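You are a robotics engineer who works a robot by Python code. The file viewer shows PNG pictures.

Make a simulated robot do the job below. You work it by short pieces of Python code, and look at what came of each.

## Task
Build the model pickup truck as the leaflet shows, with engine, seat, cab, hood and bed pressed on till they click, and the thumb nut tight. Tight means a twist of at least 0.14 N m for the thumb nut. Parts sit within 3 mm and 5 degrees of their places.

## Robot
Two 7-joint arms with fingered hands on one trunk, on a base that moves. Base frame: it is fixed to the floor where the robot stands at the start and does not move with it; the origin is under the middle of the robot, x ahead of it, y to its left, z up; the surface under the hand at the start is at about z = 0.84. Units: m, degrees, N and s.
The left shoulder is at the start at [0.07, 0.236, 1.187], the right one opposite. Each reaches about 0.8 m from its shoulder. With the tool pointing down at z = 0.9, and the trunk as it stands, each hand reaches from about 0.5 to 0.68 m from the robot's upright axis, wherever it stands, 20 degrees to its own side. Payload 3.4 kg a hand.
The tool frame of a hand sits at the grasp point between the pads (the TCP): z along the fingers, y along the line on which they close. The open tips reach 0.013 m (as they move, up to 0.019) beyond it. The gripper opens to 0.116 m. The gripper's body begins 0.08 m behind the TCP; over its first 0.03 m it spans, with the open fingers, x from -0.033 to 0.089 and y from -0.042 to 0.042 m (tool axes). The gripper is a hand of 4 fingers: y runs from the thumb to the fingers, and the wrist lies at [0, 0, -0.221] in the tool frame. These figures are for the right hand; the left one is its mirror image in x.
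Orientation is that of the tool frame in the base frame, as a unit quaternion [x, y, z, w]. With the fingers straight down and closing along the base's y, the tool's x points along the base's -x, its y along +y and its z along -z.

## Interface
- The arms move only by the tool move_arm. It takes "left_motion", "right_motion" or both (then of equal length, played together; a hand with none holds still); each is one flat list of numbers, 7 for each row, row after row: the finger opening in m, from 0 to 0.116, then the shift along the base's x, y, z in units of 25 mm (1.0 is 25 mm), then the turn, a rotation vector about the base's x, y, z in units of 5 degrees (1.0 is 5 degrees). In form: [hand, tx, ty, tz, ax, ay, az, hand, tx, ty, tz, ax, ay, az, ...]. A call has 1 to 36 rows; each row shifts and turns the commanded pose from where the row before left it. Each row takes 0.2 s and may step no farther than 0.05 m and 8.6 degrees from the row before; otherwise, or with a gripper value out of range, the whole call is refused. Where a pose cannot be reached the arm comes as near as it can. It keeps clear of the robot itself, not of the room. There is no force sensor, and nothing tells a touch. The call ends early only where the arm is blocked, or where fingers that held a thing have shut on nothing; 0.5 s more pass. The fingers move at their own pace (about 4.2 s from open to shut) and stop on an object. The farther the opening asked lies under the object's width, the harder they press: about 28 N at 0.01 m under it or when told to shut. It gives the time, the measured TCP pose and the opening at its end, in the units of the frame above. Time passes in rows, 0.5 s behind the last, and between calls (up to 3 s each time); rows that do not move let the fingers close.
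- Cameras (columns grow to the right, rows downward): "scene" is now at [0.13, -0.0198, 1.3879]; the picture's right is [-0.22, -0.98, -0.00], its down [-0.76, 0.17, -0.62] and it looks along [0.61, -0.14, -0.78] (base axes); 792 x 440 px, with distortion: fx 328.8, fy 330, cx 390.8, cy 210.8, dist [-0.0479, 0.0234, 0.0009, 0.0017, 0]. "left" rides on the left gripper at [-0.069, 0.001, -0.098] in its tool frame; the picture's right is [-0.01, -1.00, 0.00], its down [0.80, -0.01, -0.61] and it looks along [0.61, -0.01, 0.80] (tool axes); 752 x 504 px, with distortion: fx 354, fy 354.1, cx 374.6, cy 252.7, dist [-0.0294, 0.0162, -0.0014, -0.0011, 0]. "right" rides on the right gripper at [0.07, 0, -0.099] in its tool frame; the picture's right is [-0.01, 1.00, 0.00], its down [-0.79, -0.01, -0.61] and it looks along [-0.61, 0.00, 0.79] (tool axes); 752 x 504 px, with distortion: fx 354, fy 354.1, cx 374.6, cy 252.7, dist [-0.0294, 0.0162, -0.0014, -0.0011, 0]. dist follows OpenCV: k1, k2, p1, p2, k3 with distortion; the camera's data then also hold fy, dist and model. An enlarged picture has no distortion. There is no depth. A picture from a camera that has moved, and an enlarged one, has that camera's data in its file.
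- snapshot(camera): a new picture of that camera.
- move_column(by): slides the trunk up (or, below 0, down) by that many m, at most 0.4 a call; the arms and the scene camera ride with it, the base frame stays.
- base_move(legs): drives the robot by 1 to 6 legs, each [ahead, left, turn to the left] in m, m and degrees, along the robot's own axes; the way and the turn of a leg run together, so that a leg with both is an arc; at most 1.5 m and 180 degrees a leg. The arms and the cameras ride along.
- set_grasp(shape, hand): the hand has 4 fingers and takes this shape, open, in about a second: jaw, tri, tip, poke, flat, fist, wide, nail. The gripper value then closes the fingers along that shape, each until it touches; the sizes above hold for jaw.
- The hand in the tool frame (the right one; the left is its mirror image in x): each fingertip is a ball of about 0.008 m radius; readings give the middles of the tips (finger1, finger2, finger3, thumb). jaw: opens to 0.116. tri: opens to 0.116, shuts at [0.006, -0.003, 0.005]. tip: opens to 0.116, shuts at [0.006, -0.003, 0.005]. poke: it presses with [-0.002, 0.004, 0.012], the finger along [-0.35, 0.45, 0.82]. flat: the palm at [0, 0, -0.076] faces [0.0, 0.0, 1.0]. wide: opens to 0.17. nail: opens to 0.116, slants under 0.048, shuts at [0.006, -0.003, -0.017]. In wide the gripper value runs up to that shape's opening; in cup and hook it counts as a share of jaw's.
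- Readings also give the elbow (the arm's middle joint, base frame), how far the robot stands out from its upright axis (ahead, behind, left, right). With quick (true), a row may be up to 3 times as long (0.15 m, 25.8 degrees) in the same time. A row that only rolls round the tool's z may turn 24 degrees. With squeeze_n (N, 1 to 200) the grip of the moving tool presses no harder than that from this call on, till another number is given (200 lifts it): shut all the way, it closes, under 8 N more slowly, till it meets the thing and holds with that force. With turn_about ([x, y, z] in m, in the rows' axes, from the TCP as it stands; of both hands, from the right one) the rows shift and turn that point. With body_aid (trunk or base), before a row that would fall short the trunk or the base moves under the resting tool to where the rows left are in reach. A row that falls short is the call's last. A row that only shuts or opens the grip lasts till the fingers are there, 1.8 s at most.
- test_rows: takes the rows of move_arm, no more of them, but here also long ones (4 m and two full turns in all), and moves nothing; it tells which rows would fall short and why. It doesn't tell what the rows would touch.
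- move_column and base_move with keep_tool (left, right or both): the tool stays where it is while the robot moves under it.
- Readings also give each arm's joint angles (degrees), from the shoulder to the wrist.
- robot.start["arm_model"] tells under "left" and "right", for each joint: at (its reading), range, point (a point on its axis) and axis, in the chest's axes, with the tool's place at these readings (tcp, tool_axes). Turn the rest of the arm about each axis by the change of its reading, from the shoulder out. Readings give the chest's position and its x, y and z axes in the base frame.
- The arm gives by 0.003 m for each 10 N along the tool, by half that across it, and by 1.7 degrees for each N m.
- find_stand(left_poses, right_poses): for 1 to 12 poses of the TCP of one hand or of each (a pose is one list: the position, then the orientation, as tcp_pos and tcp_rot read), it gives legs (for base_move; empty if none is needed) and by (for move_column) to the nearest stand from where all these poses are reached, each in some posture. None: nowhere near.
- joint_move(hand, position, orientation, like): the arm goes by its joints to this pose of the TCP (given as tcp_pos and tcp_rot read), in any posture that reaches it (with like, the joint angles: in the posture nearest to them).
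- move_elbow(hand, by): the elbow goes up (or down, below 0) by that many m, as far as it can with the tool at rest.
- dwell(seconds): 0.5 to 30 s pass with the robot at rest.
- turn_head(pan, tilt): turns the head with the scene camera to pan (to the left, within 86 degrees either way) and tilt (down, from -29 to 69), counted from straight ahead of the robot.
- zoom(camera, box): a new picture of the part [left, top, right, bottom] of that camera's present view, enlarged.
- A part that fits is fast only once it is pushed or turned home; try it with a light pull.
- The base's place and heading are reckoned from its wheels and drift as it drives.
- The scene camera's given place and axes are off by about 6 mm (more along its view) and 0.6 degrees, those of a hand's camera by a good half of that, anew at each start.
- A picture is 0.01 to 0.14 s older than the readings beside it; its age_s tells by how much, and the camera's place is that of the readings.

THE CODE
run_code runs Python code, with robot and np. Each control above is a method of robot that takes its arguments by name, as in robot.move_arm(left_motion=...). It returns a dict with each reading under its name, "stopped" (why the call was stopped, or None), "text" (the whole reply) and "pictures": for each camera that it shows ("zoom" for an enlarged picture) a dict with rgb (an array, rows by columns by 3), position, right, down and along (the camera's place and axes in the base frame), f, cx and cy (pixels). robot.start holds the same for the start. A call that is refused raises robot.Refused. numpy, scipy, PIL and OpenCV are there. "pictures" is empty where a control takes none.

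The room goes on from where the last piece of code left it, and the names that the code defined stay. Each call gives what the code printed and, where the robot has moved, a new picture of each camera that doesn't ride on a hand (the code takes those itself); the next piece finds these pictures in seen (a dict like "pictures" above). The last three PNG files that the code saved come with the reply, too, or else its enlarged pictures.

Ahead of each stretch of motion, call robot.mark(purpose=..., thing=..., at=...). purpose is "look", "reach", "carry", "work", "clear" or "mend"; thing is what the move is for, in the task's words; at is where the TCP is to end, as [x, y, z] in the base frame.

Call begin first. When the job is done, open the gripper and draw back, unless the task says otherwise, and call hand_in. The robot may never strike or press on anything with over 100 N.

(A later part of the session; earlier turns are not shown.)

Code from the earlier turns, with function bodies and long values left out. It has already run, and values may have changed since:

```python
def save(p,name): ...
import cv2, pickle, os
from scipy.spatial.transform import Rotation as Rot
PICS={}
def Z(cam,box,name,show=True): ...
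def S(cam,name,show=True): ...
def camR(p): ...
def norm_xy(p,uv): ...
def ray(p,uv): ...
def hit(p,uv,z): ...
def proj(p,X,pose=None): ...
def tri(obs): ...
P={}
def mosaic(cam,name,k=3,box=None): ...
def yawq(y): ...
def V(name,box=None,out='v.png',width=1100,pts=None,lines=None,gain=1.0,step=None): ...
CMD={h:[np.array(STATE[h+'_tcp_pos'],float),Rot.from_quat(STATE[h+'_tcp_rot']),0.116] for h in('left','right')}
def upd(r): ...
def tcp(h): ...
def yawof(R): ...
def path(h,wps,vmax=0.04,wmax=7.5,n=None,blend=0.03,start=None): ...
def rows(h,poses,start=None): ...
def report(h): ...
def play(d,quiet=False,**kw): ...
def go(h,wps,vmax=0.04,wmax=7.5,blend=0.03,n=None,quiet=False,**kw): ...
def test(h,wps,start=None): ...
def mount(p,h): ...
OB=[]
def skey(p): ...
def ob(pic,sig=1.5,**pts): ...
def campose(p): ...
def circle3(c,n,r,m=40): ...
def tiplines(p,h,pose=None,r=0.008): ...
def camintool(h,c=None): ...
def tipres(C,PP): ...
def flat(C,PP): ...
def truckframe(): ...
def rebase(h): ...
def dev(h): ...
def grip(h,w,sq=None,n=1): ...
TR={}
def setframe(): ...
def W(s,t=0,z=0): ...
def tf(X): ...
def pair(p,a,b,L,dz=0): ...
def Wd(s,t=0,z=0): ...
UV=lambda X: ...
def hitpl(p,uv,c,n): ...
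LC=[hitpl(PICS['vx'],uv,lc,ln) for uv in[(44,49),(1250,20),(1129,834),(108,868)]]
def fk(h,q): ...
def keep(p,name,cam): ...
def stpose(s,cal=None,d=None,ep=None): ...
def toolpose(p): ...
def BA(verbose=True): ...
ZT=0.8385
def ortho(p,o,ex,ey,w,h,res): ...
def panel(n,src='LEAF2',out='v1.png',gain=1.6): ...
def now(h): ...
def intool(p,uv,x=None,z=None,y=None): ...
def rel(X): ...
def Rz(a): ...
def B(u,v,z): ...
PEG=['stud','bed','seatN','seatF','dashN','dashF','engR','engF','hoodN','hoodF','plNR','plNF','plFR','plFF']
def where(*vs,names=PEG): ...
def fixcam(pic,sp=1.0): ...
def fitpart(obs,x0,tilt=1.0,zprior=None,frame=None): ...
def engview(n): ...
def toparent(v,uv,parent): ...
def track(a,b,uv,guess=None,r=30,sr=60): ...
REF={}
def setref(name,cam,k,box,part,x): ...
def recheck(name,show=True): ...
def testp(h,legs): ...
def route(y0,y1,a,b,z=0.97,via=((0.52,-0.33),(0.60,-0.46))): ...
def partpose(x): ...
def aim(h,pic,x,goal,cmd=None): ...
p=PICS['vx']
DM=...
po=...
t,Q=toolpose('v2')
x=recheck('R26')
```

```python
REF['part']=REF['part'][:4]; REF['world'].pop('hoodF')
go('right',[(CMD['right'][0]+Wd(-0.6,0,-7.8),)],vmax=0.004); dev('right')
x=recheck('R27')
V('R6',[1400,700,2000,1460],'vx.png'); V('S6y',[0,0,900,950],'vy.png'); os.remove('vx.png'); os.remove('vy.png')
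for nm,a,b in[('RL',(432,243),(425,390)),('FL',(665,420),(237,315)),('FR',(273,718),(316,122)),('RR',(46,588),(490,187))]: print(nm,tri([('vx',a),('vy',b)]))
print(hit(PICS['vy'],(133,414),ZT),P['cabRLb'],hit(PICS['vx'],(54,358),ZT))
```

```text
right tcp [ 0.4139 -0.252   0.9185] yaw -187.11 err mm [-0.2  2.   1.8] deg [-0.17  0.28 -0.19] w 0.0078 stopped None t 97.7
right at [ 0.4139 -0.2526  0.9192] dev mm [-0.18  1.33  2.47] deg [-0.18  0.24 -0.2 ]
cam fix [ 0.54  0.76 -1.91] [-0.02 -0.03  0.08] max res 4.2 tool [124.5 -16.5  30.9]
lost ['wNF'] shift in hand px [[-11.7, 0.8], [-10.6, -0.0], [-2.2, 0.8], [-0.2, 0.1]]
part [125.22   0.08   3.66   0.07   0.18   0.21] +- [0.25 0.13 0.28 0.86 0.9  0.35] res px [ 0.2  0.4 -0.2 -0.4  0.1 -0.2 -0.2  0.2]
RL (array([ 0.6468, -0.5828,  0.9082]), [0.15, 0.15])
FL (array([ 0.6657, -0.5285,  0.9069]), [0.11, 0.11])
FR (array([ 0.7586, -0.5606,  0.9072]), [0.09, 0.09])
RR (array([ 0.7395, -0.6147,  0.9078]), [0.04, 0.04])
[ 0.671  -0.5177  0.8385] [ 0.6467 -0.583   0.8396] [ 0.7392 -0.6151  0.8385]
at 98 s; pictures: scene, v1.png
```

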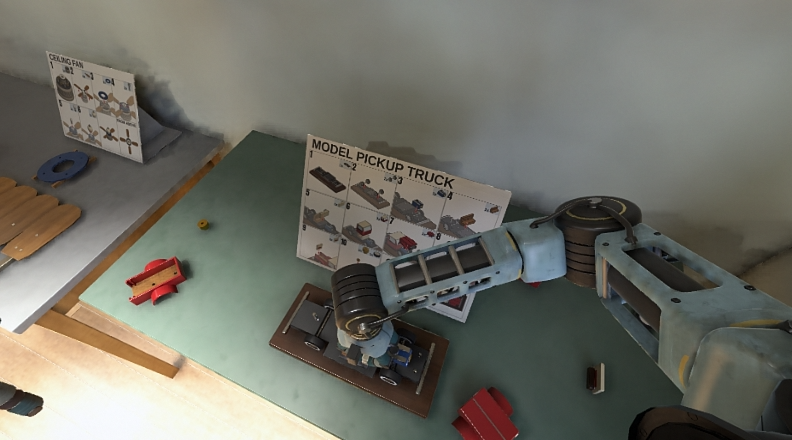

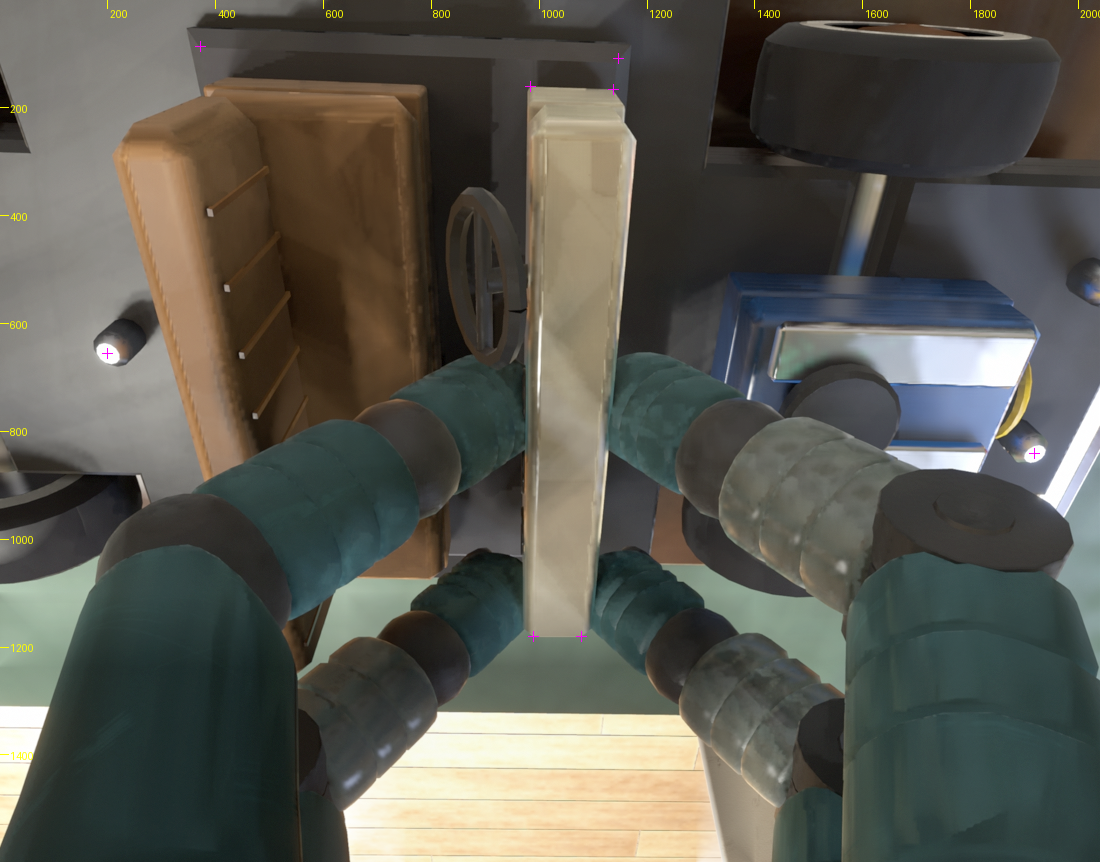

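```python
ch=70.95; cc=np.array([(0.6468+0.7395)/2,(-0.5828-0.6147)/2,ZT])+Rz(ch).apply([0.035,0,0]); cg=cc+Rz(ch).apply([-.003,0,.064]); print(cg,UV(cg))
c0=CMD['right'][0].copy()
wp=[(c0+Wd(0,-4,6),),(c0+Wd(0,-4,55),),(B(0.52,-0.33,.99),yawq(175),0.116),(B(0.60,-0.46,.99),yawq(190)),(B(0.74,-0.48,.985),yawq(232)),(cg+[0,0,.065],yawq(ch+180)),(cg+[0,0,.04],)]
testp('right',wp+[(cg,),(cg+[0,0,.06],),(B(0.74,-0.49,1.0),yawq(220)),(B(0.60,-0.46,1.02),yawq(160)),(B(0.52,-0.33,1.02),yawq(110)),(W(100,0,130),yawq(80.4)),(W(100,0,60),)])
robot.mark(purpose='clear',thing='dashboard',at=list(wp[1][0]))
grip('right',0.018)
go('right',wp[:2],vmax=0.015,blend=0.003)
S('right','t1'); Z('scene',[300,300,432,380],'z1')
```

```text
[ 0.7036 -0.5685  0.9025] [ 0.79  -0.44   0.903]
every row is in reach
right tcp [ 0.414  -0.2541  0.9179] yaw -187.22 err mm [-0.1 -0.1  1.2] deg [-0.4   0.29 -0.31] w 0.0182 stopped None t 99.2
[[0.0187, 0.0162, 0.0038], [-0.019, 0.0161, 0.0048], [-0.0187, -0.016, 0.0046], [0.0189, -0.0153, 0.0046]]
right tcp [ 0.4104 -0.252   0.9729] yaw -187.11 err mm [0.2 1.3 1.2] deg [-0.29  0.28 -0.19] w 0.0185 stopped None t 101.0
at 101 s; pictures: scene, t1.png, z1.png
```

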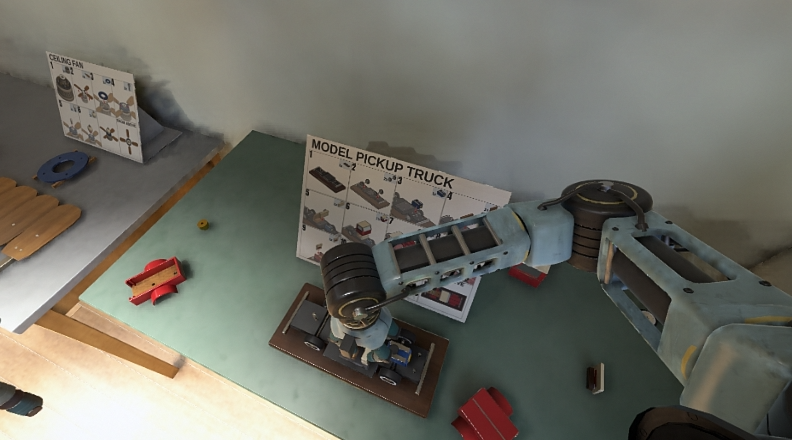

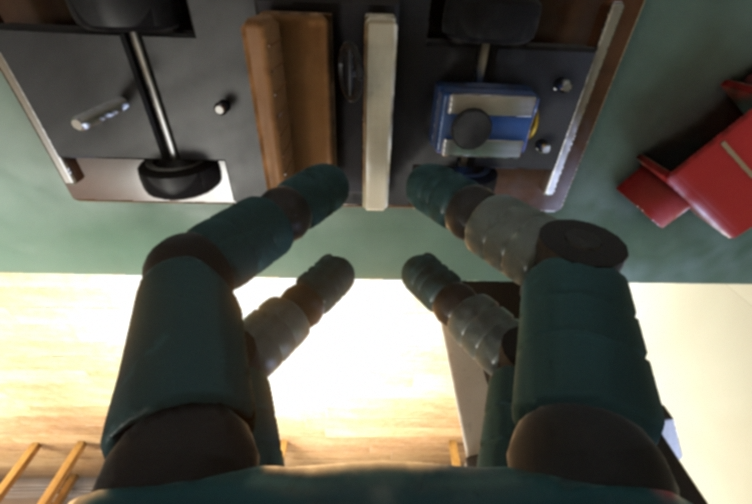

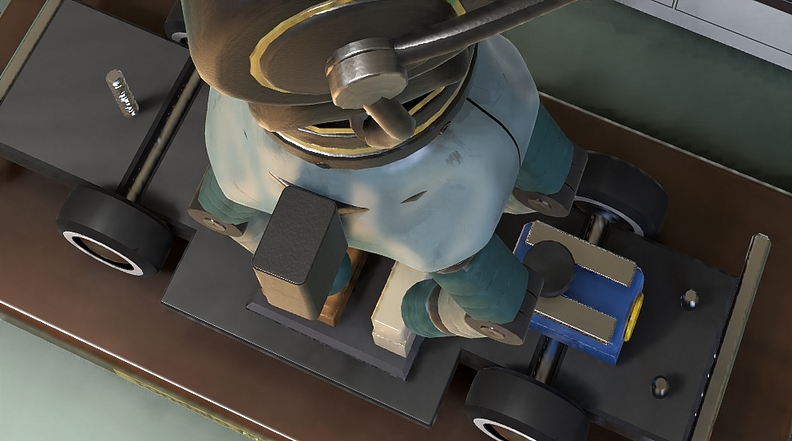

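```python
HP=np.array([[x,y,z] for x in(.05,.092) for y in(-.022,.022) for z in(-.08,-.13)]+[[x,y,z] for x in(-.033,.033) for y in(-.074,.074) for z in(.013,-.05)]+[[x,y,z] for x in(-.04,.04) for y in(-.05,.05) for z in(-.09,-.15,-.22,-.26)]+[[-.07,y,z] for y in(-.015,.015) for z in(-.11,-.16)])
def leafclear(ps,extra=None):
    o=LC[3]; ex=LC[2]-LC[3]; ey=LC[0]-LC[3]; m=[]
    H=HP if extra is None else np.r_[HP,extra]
    for p,R,g in ps:
        X=p+R.apply(H)-o; a=np.clip(X@ex/(ex@ex),0,1); b=np.clip(X@ey/(ey@ey),0,1); m.append(np.linalg.norm(X-np.outer(a,ex)-np.outer(b,ey),axis=1).min())
    return np.round(np.array(m)*1e3)
ps=path('right',wp[2:],vmax=0.03,blend=0.04); cl=leafclear(ps+[(cg,yawq(ch+180),0)]); print(cl)
if cl.min()>30:
    robot.mark(purpose='reach',thing='cab',at=list(cg))
    play({'right':ps}); dev('right')
    mosaic('right','R28',3); V('R28',None,'v1.png',gain=1.3,width=1340)
    mosaic('scene','S10',6,[260,275,460,420]); V('S10',None,'v3.png',gain=1.3)
```

```text
[147. 139. 129. 118. 108.  97.  88.  79.  69.  66.  68.  65.  64.  62.  59.  55.  55.  51.  46.  46.  53.  58.  59.]
right tcp [ 0.7019 -0.5681  0.9446] yaw -109.22 err mm [-1.7  0.4  2.1] deg [-0.19 -0.13 -0.17] w 0.116 stopped None t 106.5
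right at [ 0.7032 -0.5682  0.9444] dev mm [-0.38  0.28  1.93] deg [-0.07 -0.09 -0.19]
at 107 s; pictures: scene, v1.png, v3.png
```

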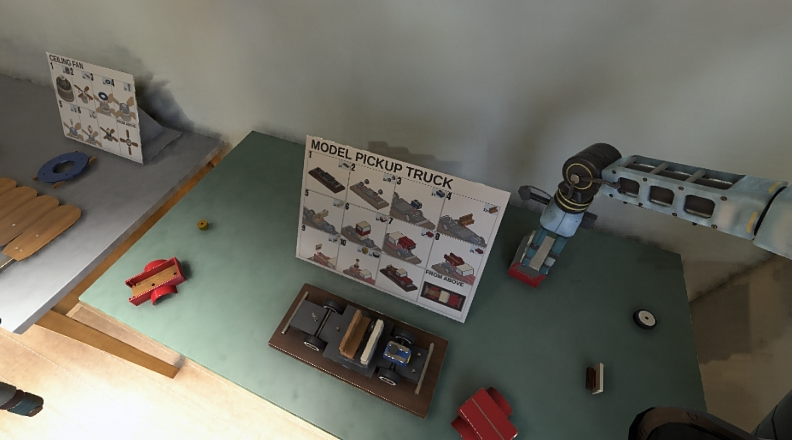

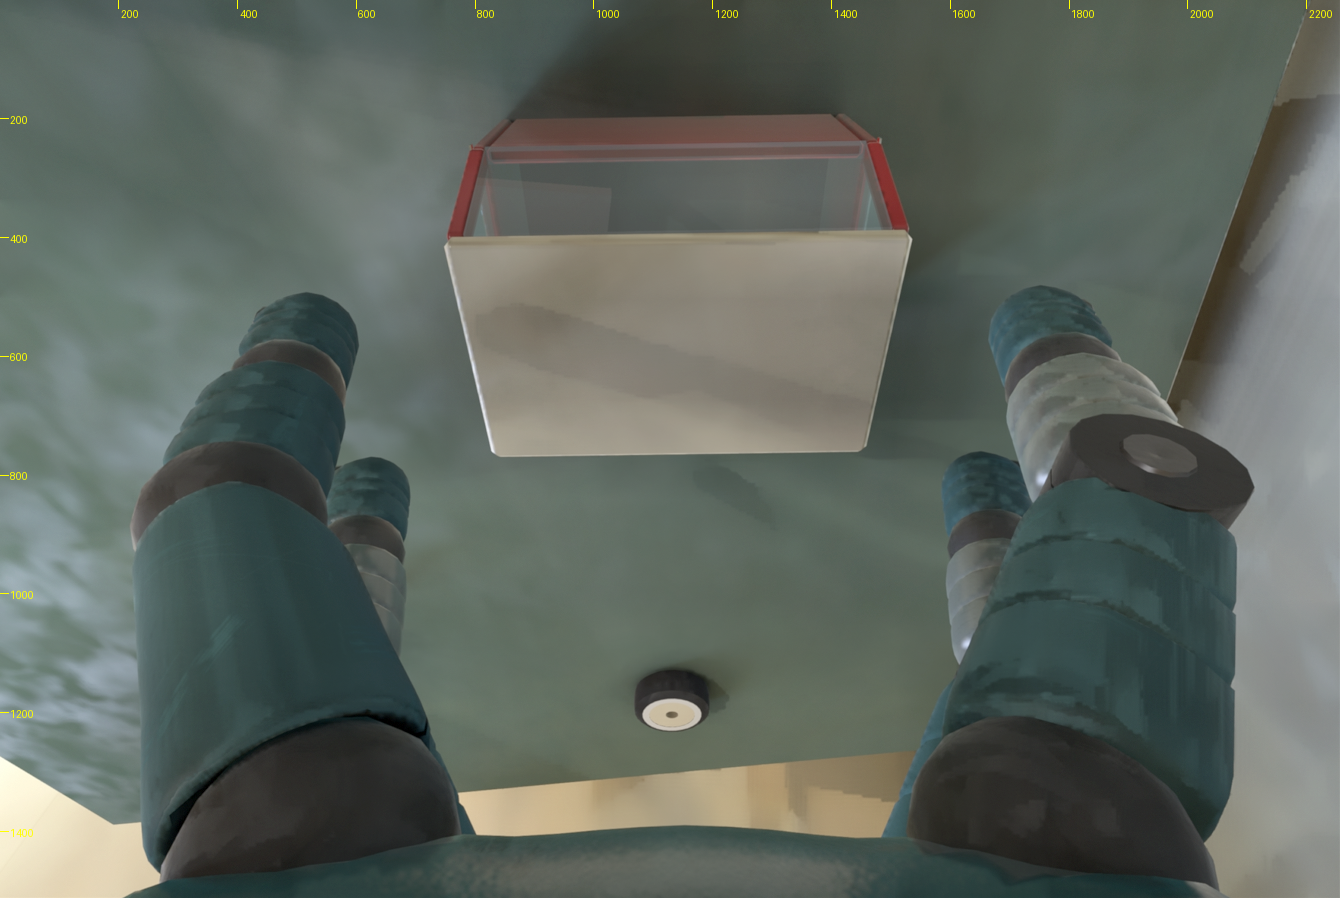

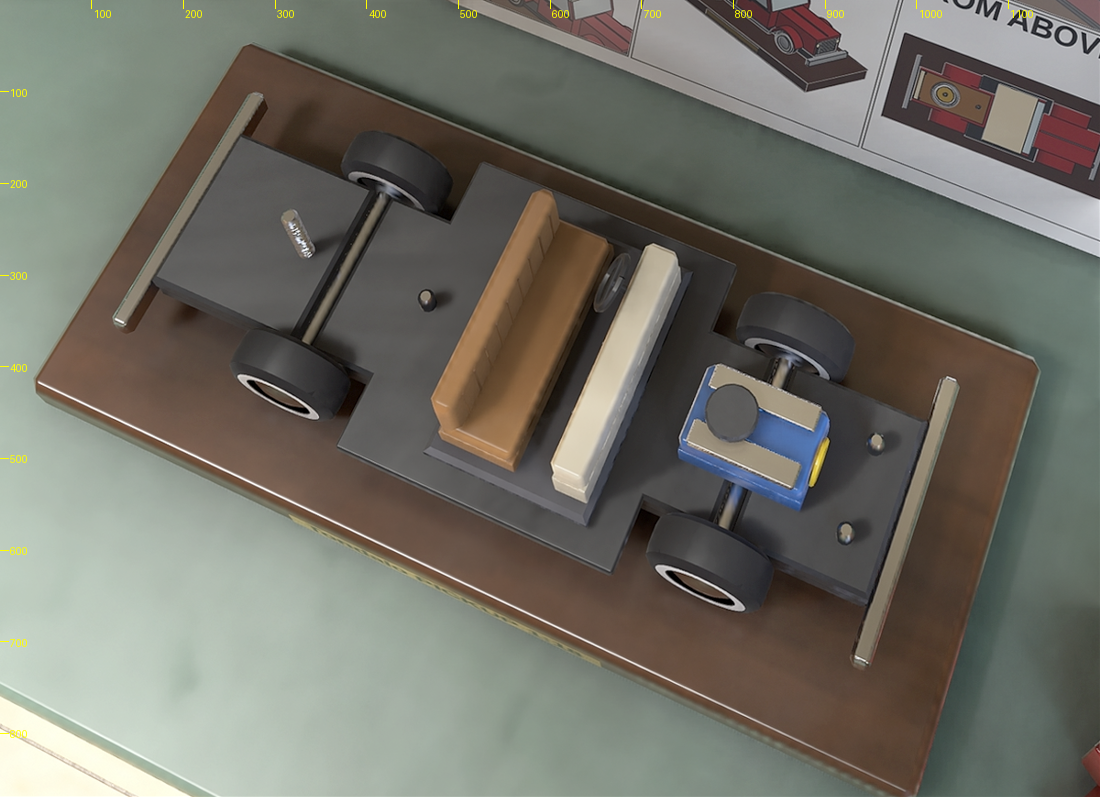

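```python
p=PICS['v1']; t,Q=toolpose(p); print(t); PICS['cabA']=p
ob('v1',sig=1,spare=(671.5,714.5))
L=[rel(hit(p,uv,ZT+z)) for uv,z in[((503,120),.0005),((845,114),.0005),((445,246),.069),((911,239),.069),((492,456),.069),((866,451),.069)]]; print(L)
xc=(L[0][0]+L[1][0]+L[4][0]+L[5][0])/4; yc=np.mean([l[1] for l in L[2:]]); print(xc,yc)
dxy=Q@np.array([xc-3,yc,40])/1000; dxy[2]=0
c0=CMD['right'][0].copy(); dz=ZT+0.064-t[2]
if np.linalg.norm(dxy)<0.004:
    go('right',[(c0+dxy+[0,0,-.015],),(c0+dxy+[0,0,dz],)],vmax=0.015); dev('right')
    mosaic('right','R29',3,[130,60,630,420]); V('R29',None,'v1.png',gain=1.3,width=1400)
    grip('right',0.08,25)
    mosaic('right','R30',3,[130,60,630,420]); V('R30',None,'v2.png',gain=1.3,width=1400); Z('scene',[480,210,612,295],'z1')
```

```text
[ 0.7045 -0.5683  0.9443]
[array([ 36.3, -48.1, 105.1]), array([ 36.6,  50.5, 105.3]), array([ 23.9, -48.6,  36.6]), array([24. , 51.2, 36.8]), array([-33.3, -48.9,  36.7]), array([-33.1,  51.8,  36.9])]
1.6250000000000018 1.375
right tcp [ 0.7046 -0.569   0.9014] yaw -109.22 err mm [0.1 1.3 0.7] deg [-0.19 -0.13 -0.17] w 0.116 stopped None t 108.1
right at [ 0.7047 -0.5689  0.9019] dev mm [0.2  1.38 1.19] deg [-0.19 -0.09 -0.13]
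right tcp [ 0.7046 -0.5691  0.901 ] yaw -109.22 err mm [0.1 1.2 0.3] deg [-0.19 -0.13 -0.17] w 0.0945 stopped None t 109.1
[[0.0195, 0.055, 0.006], [-0.0196, 0.0545, 0.0056], [-0.019, -0.0539, 0.0046], [0.0183, -0.0535, 0.0052]]
at 109 s; pictures: scene, v1.png, v2.png, z1.png
```

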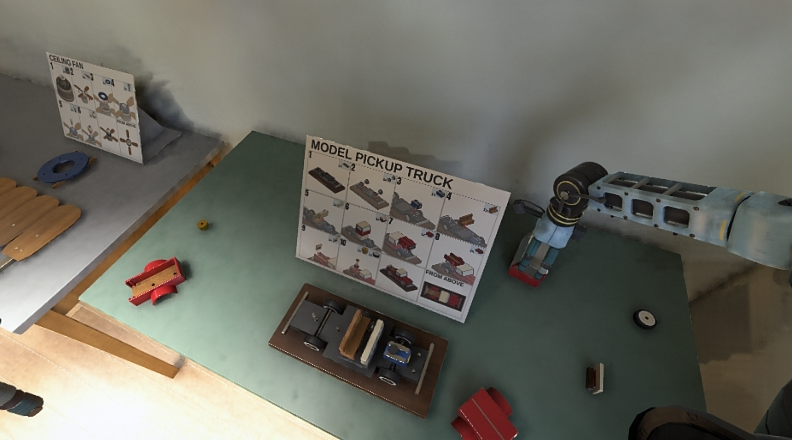

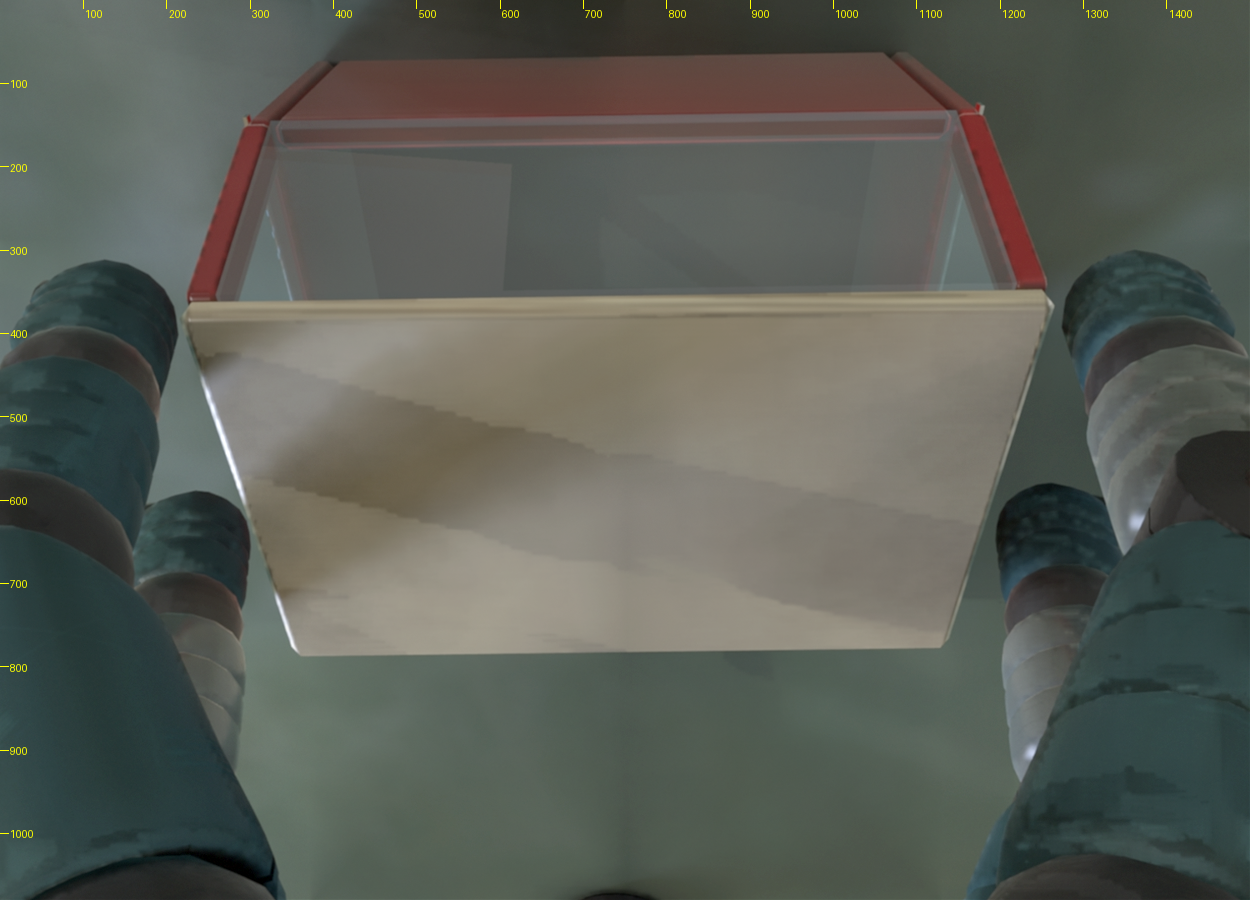

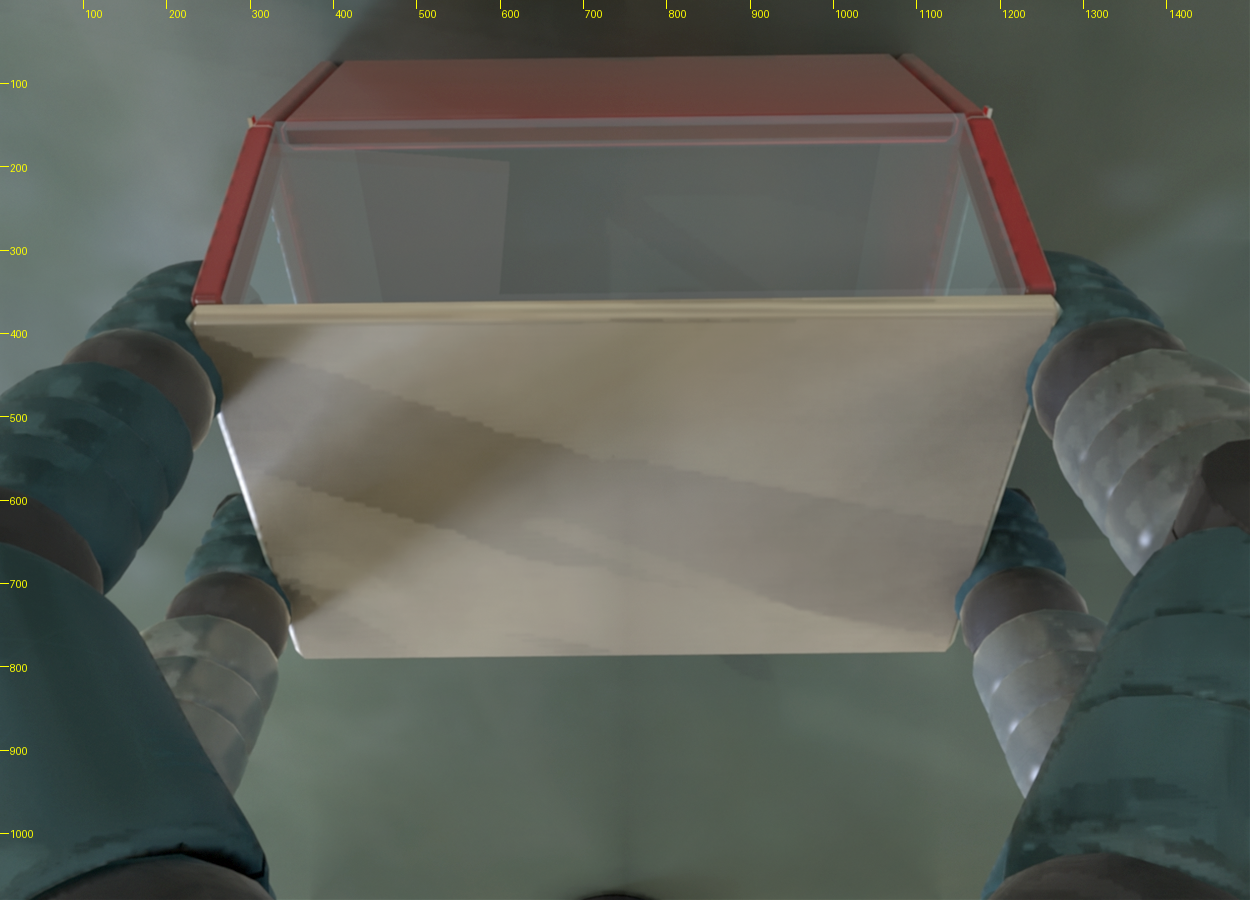

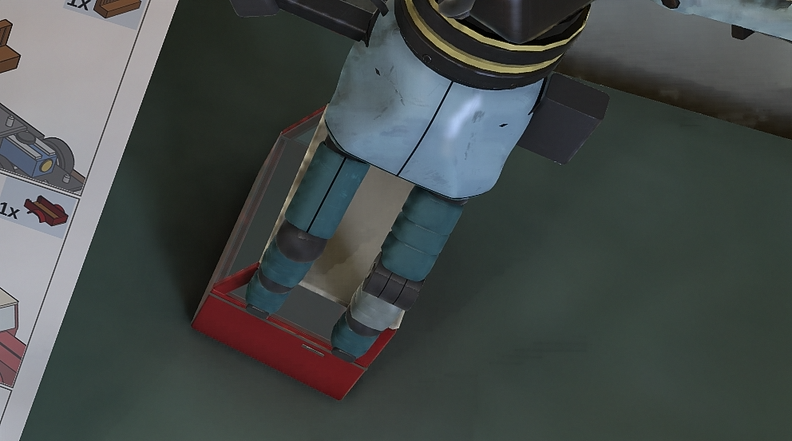

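```python
p=PICS['v1']
pts=np.array([hit(p,uv,ZT+z) for uv,z in[((321,62),.0005),((906,52),.0005),((184,314),.069),((1053,306),.069),((301,656),.070),((941,647),.070)]])
d=pts[0]+pts[2]+pts[4]-pts[1]-pts[3]-pts[5]; ya=np.degrees(np.arctan2(d[1],d[0]))-90; c=(pts[0]+pts[1])/2+Rz(ya).apply([-.0347,0,0]); c[2]=ZT
CM=Rz(-ya).apply(pts-c)*1e3; print(ya,c,CM.round(2))
t,Q=toolpose('v2')
xh=fitpart([('v2',m,uv) for m,uv in zip(CM,[(326,61),(911,54),(187,321),(1061,314),(305,658),(946,651)])],[0,0,0,0,0,0],frame=lambda s,t_,z:c+Rz(ya).apply(np.array([s,t_,z])/1e3))
a0=c+Rz(ya).apply(xh[:3]/1e3); A0=Rz(ya+xh[5]); b0,B0=partpose(np.array([102.9,0,-0.5,0,0,0.])); D=B0*A0.inv(); tgt=b0+D.apply(t-a0); Rt=D*CMD['right'][1]; print(tf(tgt),yawof(Rt))
c0=CMD['right'][0].copy()
wp=[(c0+[0,0,.05],),(B(0.74,-0.49,0.99),yawq(222)),(B(0.60,-0.46,1.015),yawq(165)),(B(0.52,-0.33,1.025),yawq(115)),(tgt+[0,0,.075],Rt),(tgt+[0,0,.05],)]
ps=path('right',wp,vmax=0.03,blend=0.03); cl=leafclear(ps,[[x,y,z] for x in(-.035,.04) for y in(-.05,.05) for z in(0,.065)]); print(cl)
if cl.min()>30:
    robot.mark(purpose='carry',thing='cab',at=list(tgt))
    play({'right':ps}); dev('right')
    mosaic('right','R31',3); V('R31',None,'v1.png',gain=1.3,width=1340); V('R31',[560,0,1700,650],'v2.png',gain=1.5,width=1500); where('v2',names=PEG+['wNF'])
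    Z('scene',[300,300,432,380],'z1')
```

```text
70.85279287460438 [ 0.7054 -0.5667  0.8385] [[ 34.62  49.     0.5 ]
 [ 34.78 -49.     0.5 ]
 [ 22.72  49.69  69.  ]
 [ 22.23 -49.88  69.  ]
 [-34.49  48.99  70.  ]
 [-34.16 -48.82  70.  ]]
part [ 0.05 -0.9   0.33 -0.14 -0.47 -0.07] +- [0.16 0.15 0.16 0.19 0.15 0.14] res px [-1.6  1.1  1.6 -0.9  1.3 -1.  -0.5 -0.2 -0.1  1.  -1.1  0.6]
[100.5   0.6  62.8] 80.61780963498558
[ 63.  64.  56.  56.  62.  71.  77.  74.  68.  62.  59.  59.  61.  62.  59.  55.  53.  50.  51.  56.  65.  74.  83.  92. 102. 112. 123. 121. 115.]
right tcp [ 0.4352 -0.2289  1.0003] yaw 80.35 err mm [-0.2  2.9  0.5] deg [ 0.11  0.4  -0.27] w 0.0945 stopped None t 116.5
right at [ 0.4349 -0.2303  1.0011] dev mm [-0.51  1.47  1.21] deg [ 0.07  0.35 -0.15]
v2 {'bed': (746, 832), 'seatN': (911, 606), 'seatF': (576, 611), 'dashN': (953, 369), 'dashF': (529, 375), 'engR': (736, 49), 'plNR': (1015, 684), 'plNF': (1058, 295), 'plFR': (473, 693), 'plFF': (420, 305), 'wNF': (1147, 166)}
at 116 s; pictures: scene, v1.png, v2.png, z1.png
```

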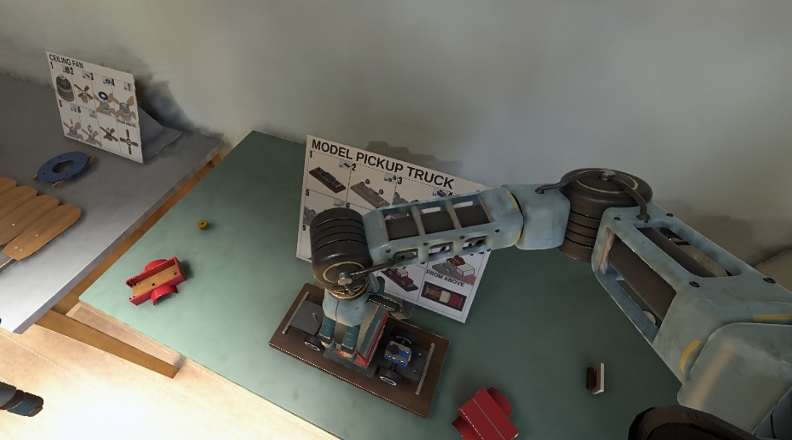

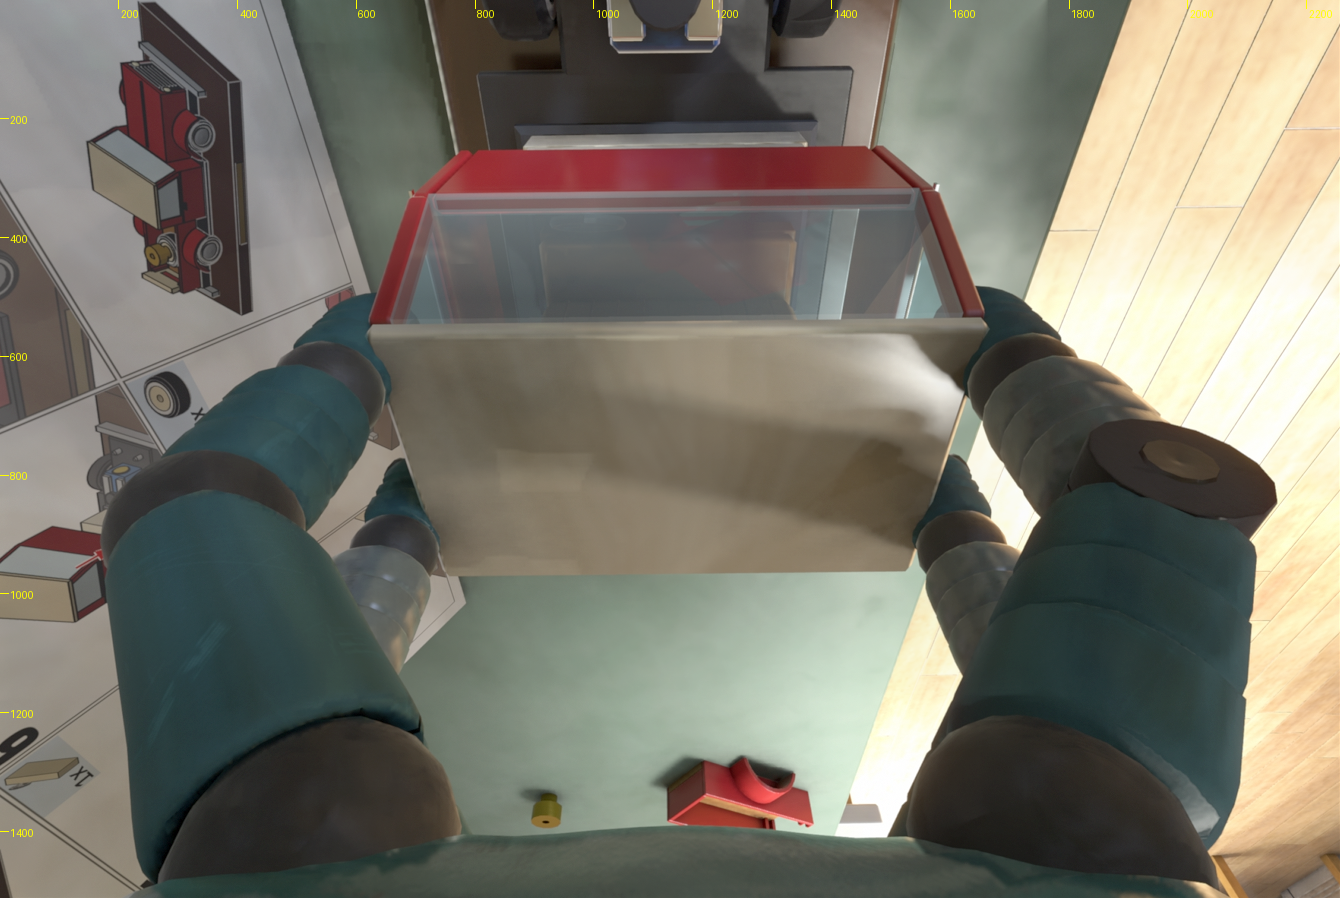

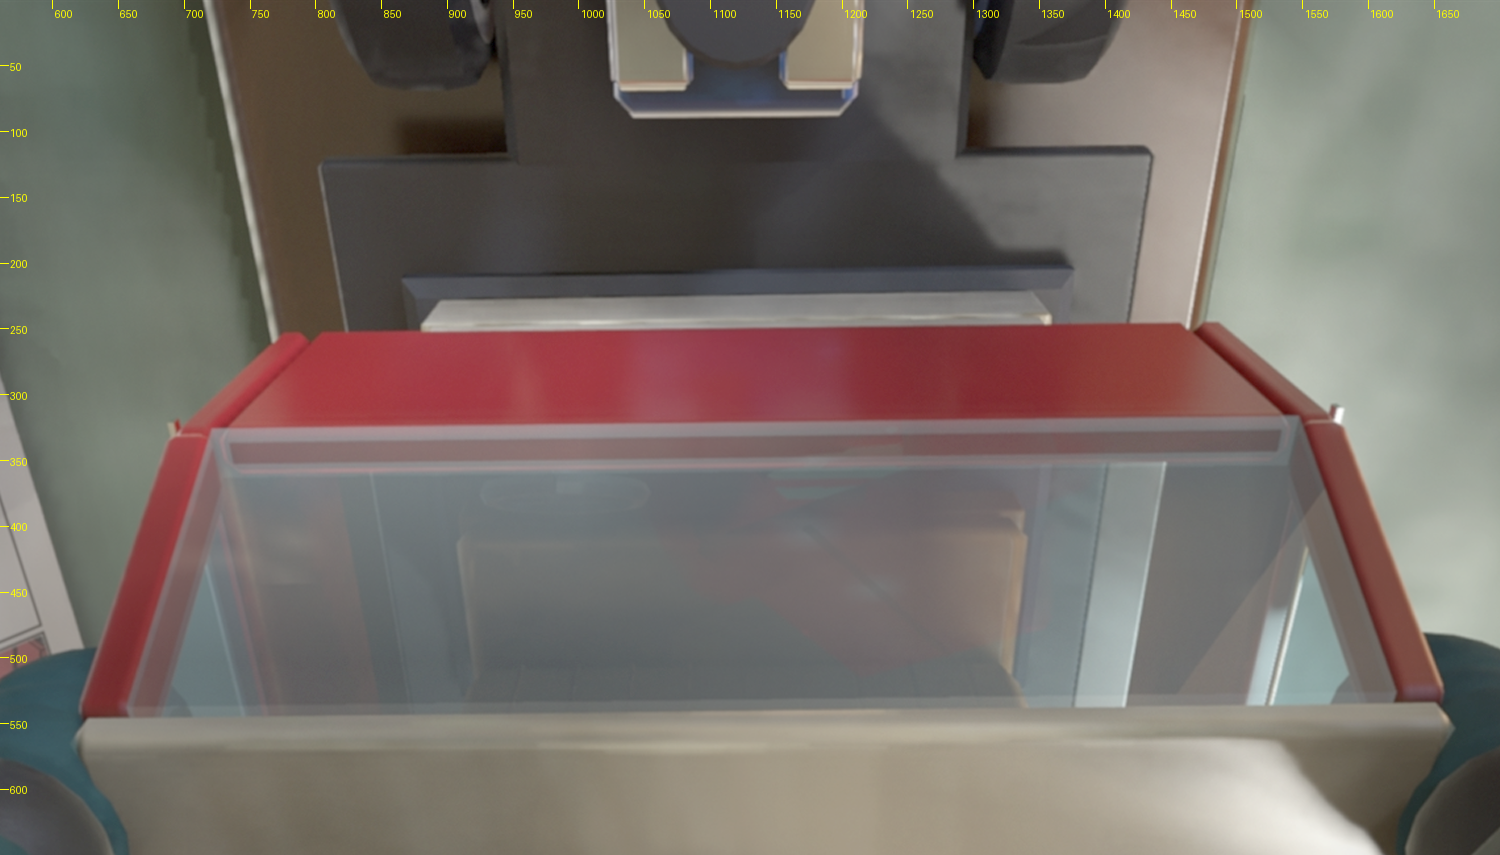

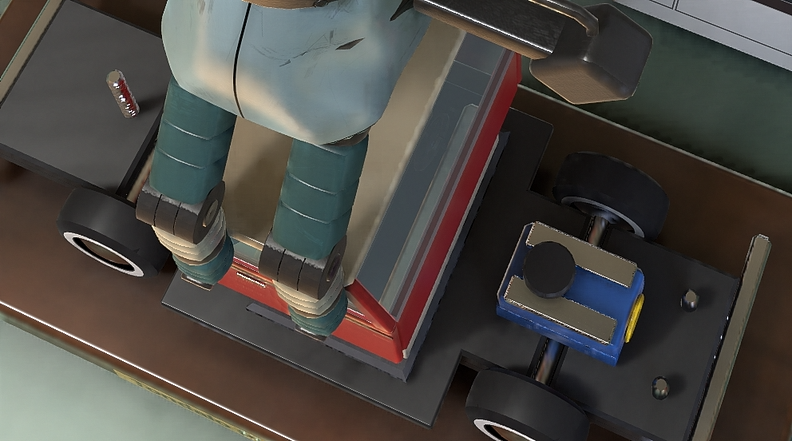

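```python
P['wFF']=W(145.7,54.05,-0.5); P['wFR']=W(44.1,54.05,-0.5)
where('v1',names=['p11BL','p9BL'])
ob('v2',sig=1.5,wNF=(1149,156),wFF=(324,168),plNF=(1060,286),plFF=(417,296)); ob('v1',sig=1.5,p9BL=(455,600),nut=(546.5,820.5))
fixcam('v2',1.5)
po=[('v2',CM[0],(287,334)),('v2',CM[1],(1218,322)),('v2',CM[2],(74,741)),('v2',CM[3],(1454,727)),('v1',CM[4],(451,576)),('v1',CM[5],(906,571))]
x=fitpart(po,[103,0,50,0,0,0],tilt=0.5)
```

```text
v1 {'p11BL': (354, 284), 'p9BL': (456, 602)}
cam fix [-0.    1.08 -0.55] [ 0.05 -0.01  0.02] max res 1.0 tool [ 99.5  -0.4 114.3]
part [101.94  -1.19  51.13  -0.14  -0.34  -0.01] +- [0.1  0.1  0.14 0.13 0.1  0.1 ] res px [ 0.9  1.  -1.4 -1.8  0.5 -1.   0.3  1.2 -1.9  1.3  0.5 -0.2]
at 116 s; pictures: none, as the robot has not moved
```

```python
setref('R31','right',3,None,po,x); REF['r']=25
go('right',[aim('right','v2',x,[102.9,0,46,0,0,0]),aim('right','v2',x,[102.9,0,6,0,0,0])],vmax=0.008); dev('right')
REF['world'].pop('plNF');REF['world'].pop('plFF')
x=recheck('R32'); V('R32',[560,0,1700,650],'v2.png',gain=1.5,width=1500); where('v2',names=['wNF','wFF'])
```

```text
right tcp [ 0.4355 -0.2321  0.9554] yaw 80.35 err mm [-0.7  1.2  0.7] deg [-0.2   0.59 -0.28] w 0.0945 stopped None t 118.5
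right at [ 0.4358 -0.2326  0.9555] dev mm [-0.42  0.67  0.73] deg [-0.22  0.62 -0.17]
Traceback (most recent call last):
  File "code78", line 5, in <module>
    x=recheck('R32'); V('R32',[560,0,1700,650],'v2.png',gain=1.5,width=1500); where('v2',names=['wNF','wFF'])
  File "code52", line 18, in recheck
    q,sc=track(REF['name'],name,uv,proj(p,P[n]),r=22,sr=30)
                                          ~^^^
KeyError: 'nut'
at 119 s; pictures: scene, 862_zoom.png, 863_zoom.png, 864_zoom.png
```

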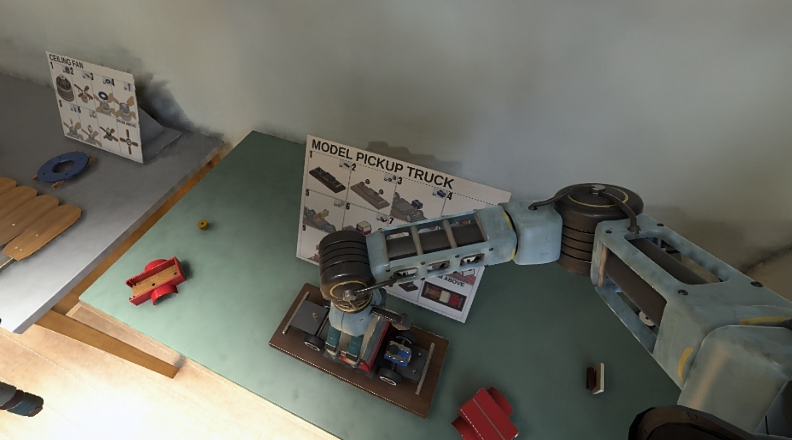

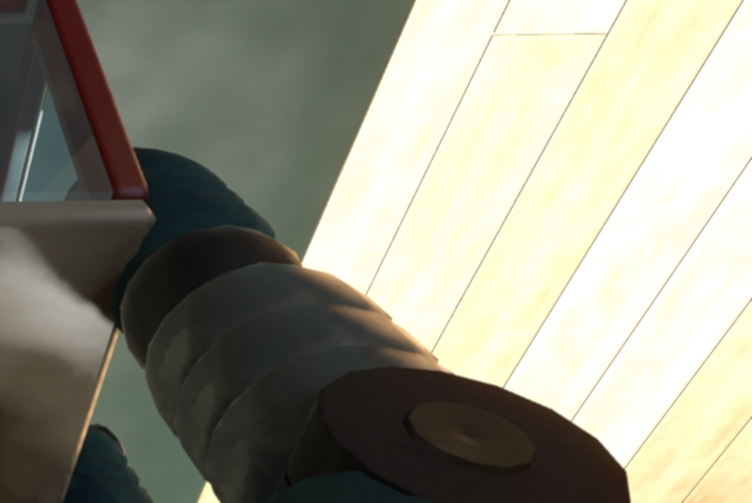

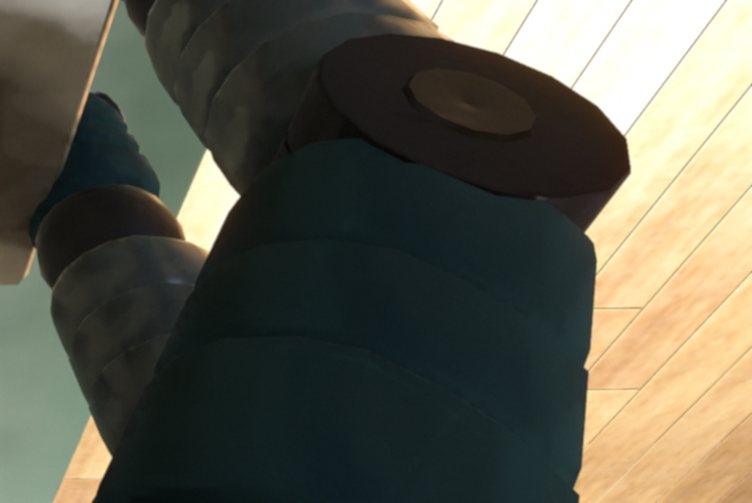

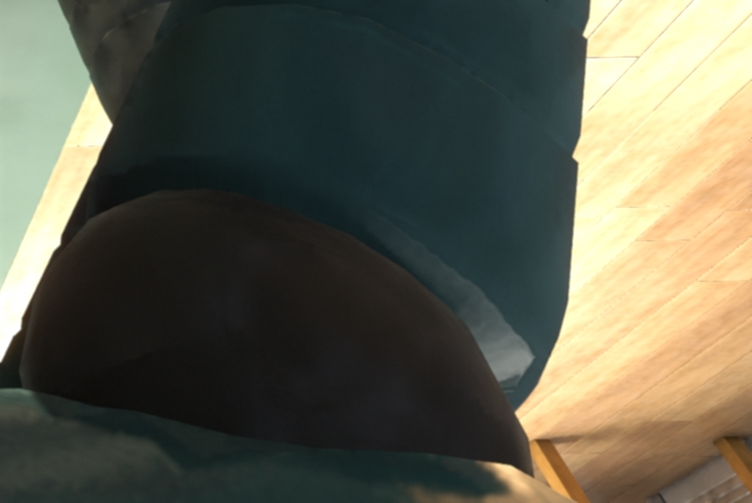

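```python
REF['world'].pop('nut')
x=recheck('R32'); V('R32',[560,0,1700,650],'v2.png',gain=1.5,width=1500); where('v2',names=['wNF','wFF'])
```

```text
cam fix [-0.28  0.6   1.16] [ 0.14 -0.08 -0.01] max res 2.6 tool [101.    1.2  69.9]
lost [] shift in hand px [[-0.7, -0.2], [0.1, 0.1], [0.0, 0.4], [-0.5, -0.2]]
part [103.22   0.44   6.64  -0.16  -0.21  -0.05] +- [0.21 0.2  0.18 0.24 0.17 0.17] res px [-0.8 -0.5  0.1 -0.6 -0.4  0.9  1.1  0.2]
v2 {'wNF': (1261, 224), 'wFF': (246, 240)}
at 119 s; pictures: v1.png, v2.png
```

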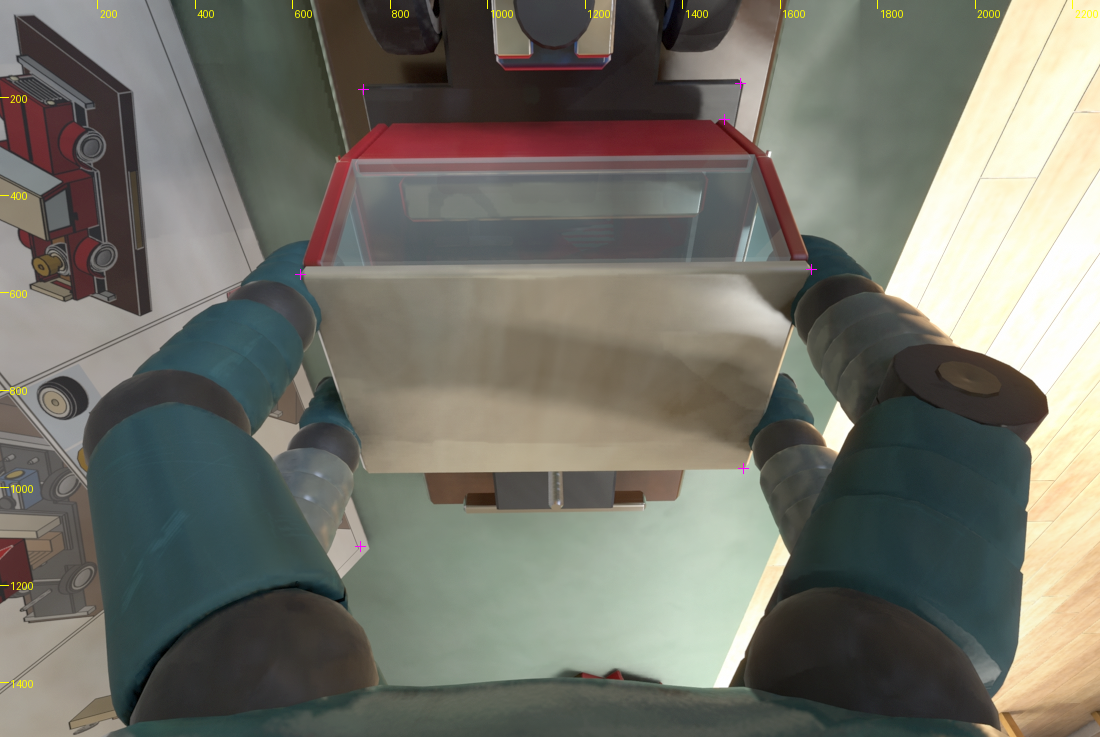

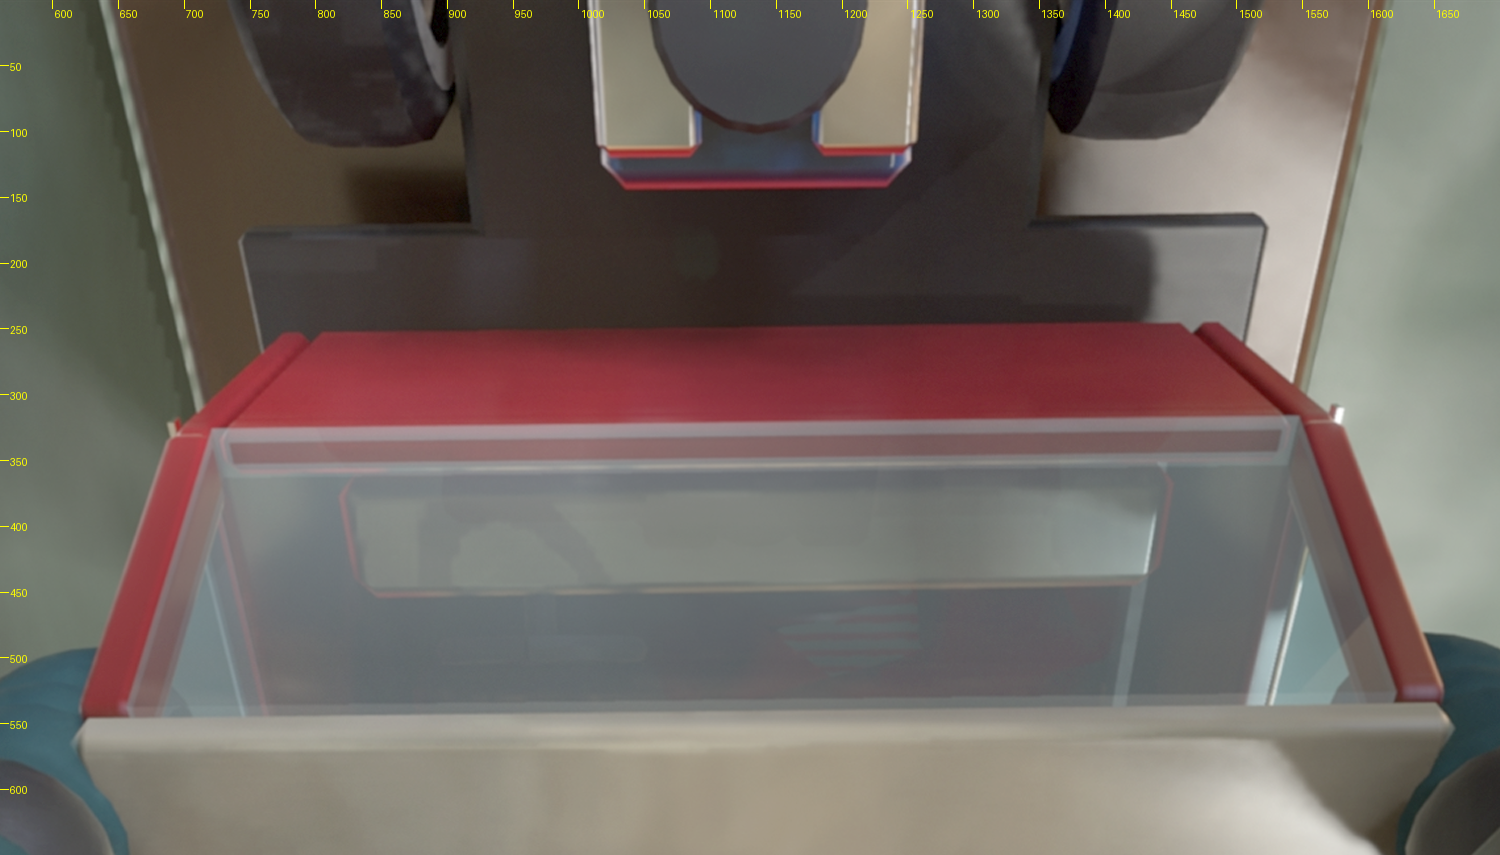

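```python
where('v1',names=['stud'])
ob('v2',sig=1.5,wNF=(1263,226),wFF=(244,242)); ob('v1',sig=1,stud=(557,506)); OB[:]=[o for o in OB if not(o[1]==skey(PICS['R32']) and o[0]=='p9BL')]
fixcam('R32',1.5); po=[('R32',m,uv) for m,uv in REF['part']]; xf=fitpart(po,x); setref('R32','right',3,None,po,xf)
robot.mark(purpose='work',thing='cab',at=list(W(100.5,0.6,62.5)))
cfree=list(CMD['right'])
go('right',[aim('right','R32',xf,[102.95,0.1,3,0,0,0],cfree),aim('right','R32',xf,[102.95,0.1,-7.5,0,0,0],cfree)],vmax=0.003); dev('right')
x=recheck('R33')
```

```text
v1 {'stud': (556, 503)}
cam fix [-0.05  0.92  0.32] [ 0.02  0.01 -0.02] max res 0.6 tool [100.8   1.3  68.9]
part [103.34   0.33   5.52  -0.3   -0.45  -0.01] +- [0.13 0.12 0.14 0.16 0.13 0.12] res px [ 1.3  0.6 -0.6 -1.9  1.1 -0.5 -0.4  1.1 -2.3  1.2  0.7 -0.8]
right tcp [ 0.4351 -0.2324  0.9489] yaw 80.43 err mm [-0.6  0.9  7.2] deg [ 0.03  0.59 -0.2 ] w 0.0942 stopped None t 120.0
right at [ 0.4351 -0.2325  0.9489] dev mm [-0.51  0.85  7.19] deg [ 0.1   0.63 -0.23]
cam fix [ 0.23  0.86 -0.58] [ 0.02  0.   -0.  ] max res 0.7 tool [100.4   0.6  61.4]
lost [] shift in hand px [[-2.1, -1.3], [-3.0, 5.0], [2.7, 5.2], [-0.8, 2.9], [0.8, 3.0]]
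part [102.66  -0.22  -1.32  -0.22  -0.26   0.11] +- [0.2  0.17 0.14 0.21 0.16 0.15] res px [ 1.1 -0.2  0.1  0.4 -0.3  0.4 -1.5  0.5  0.9 -1.4]
at 120 s; pictures: scene, v1.png
```

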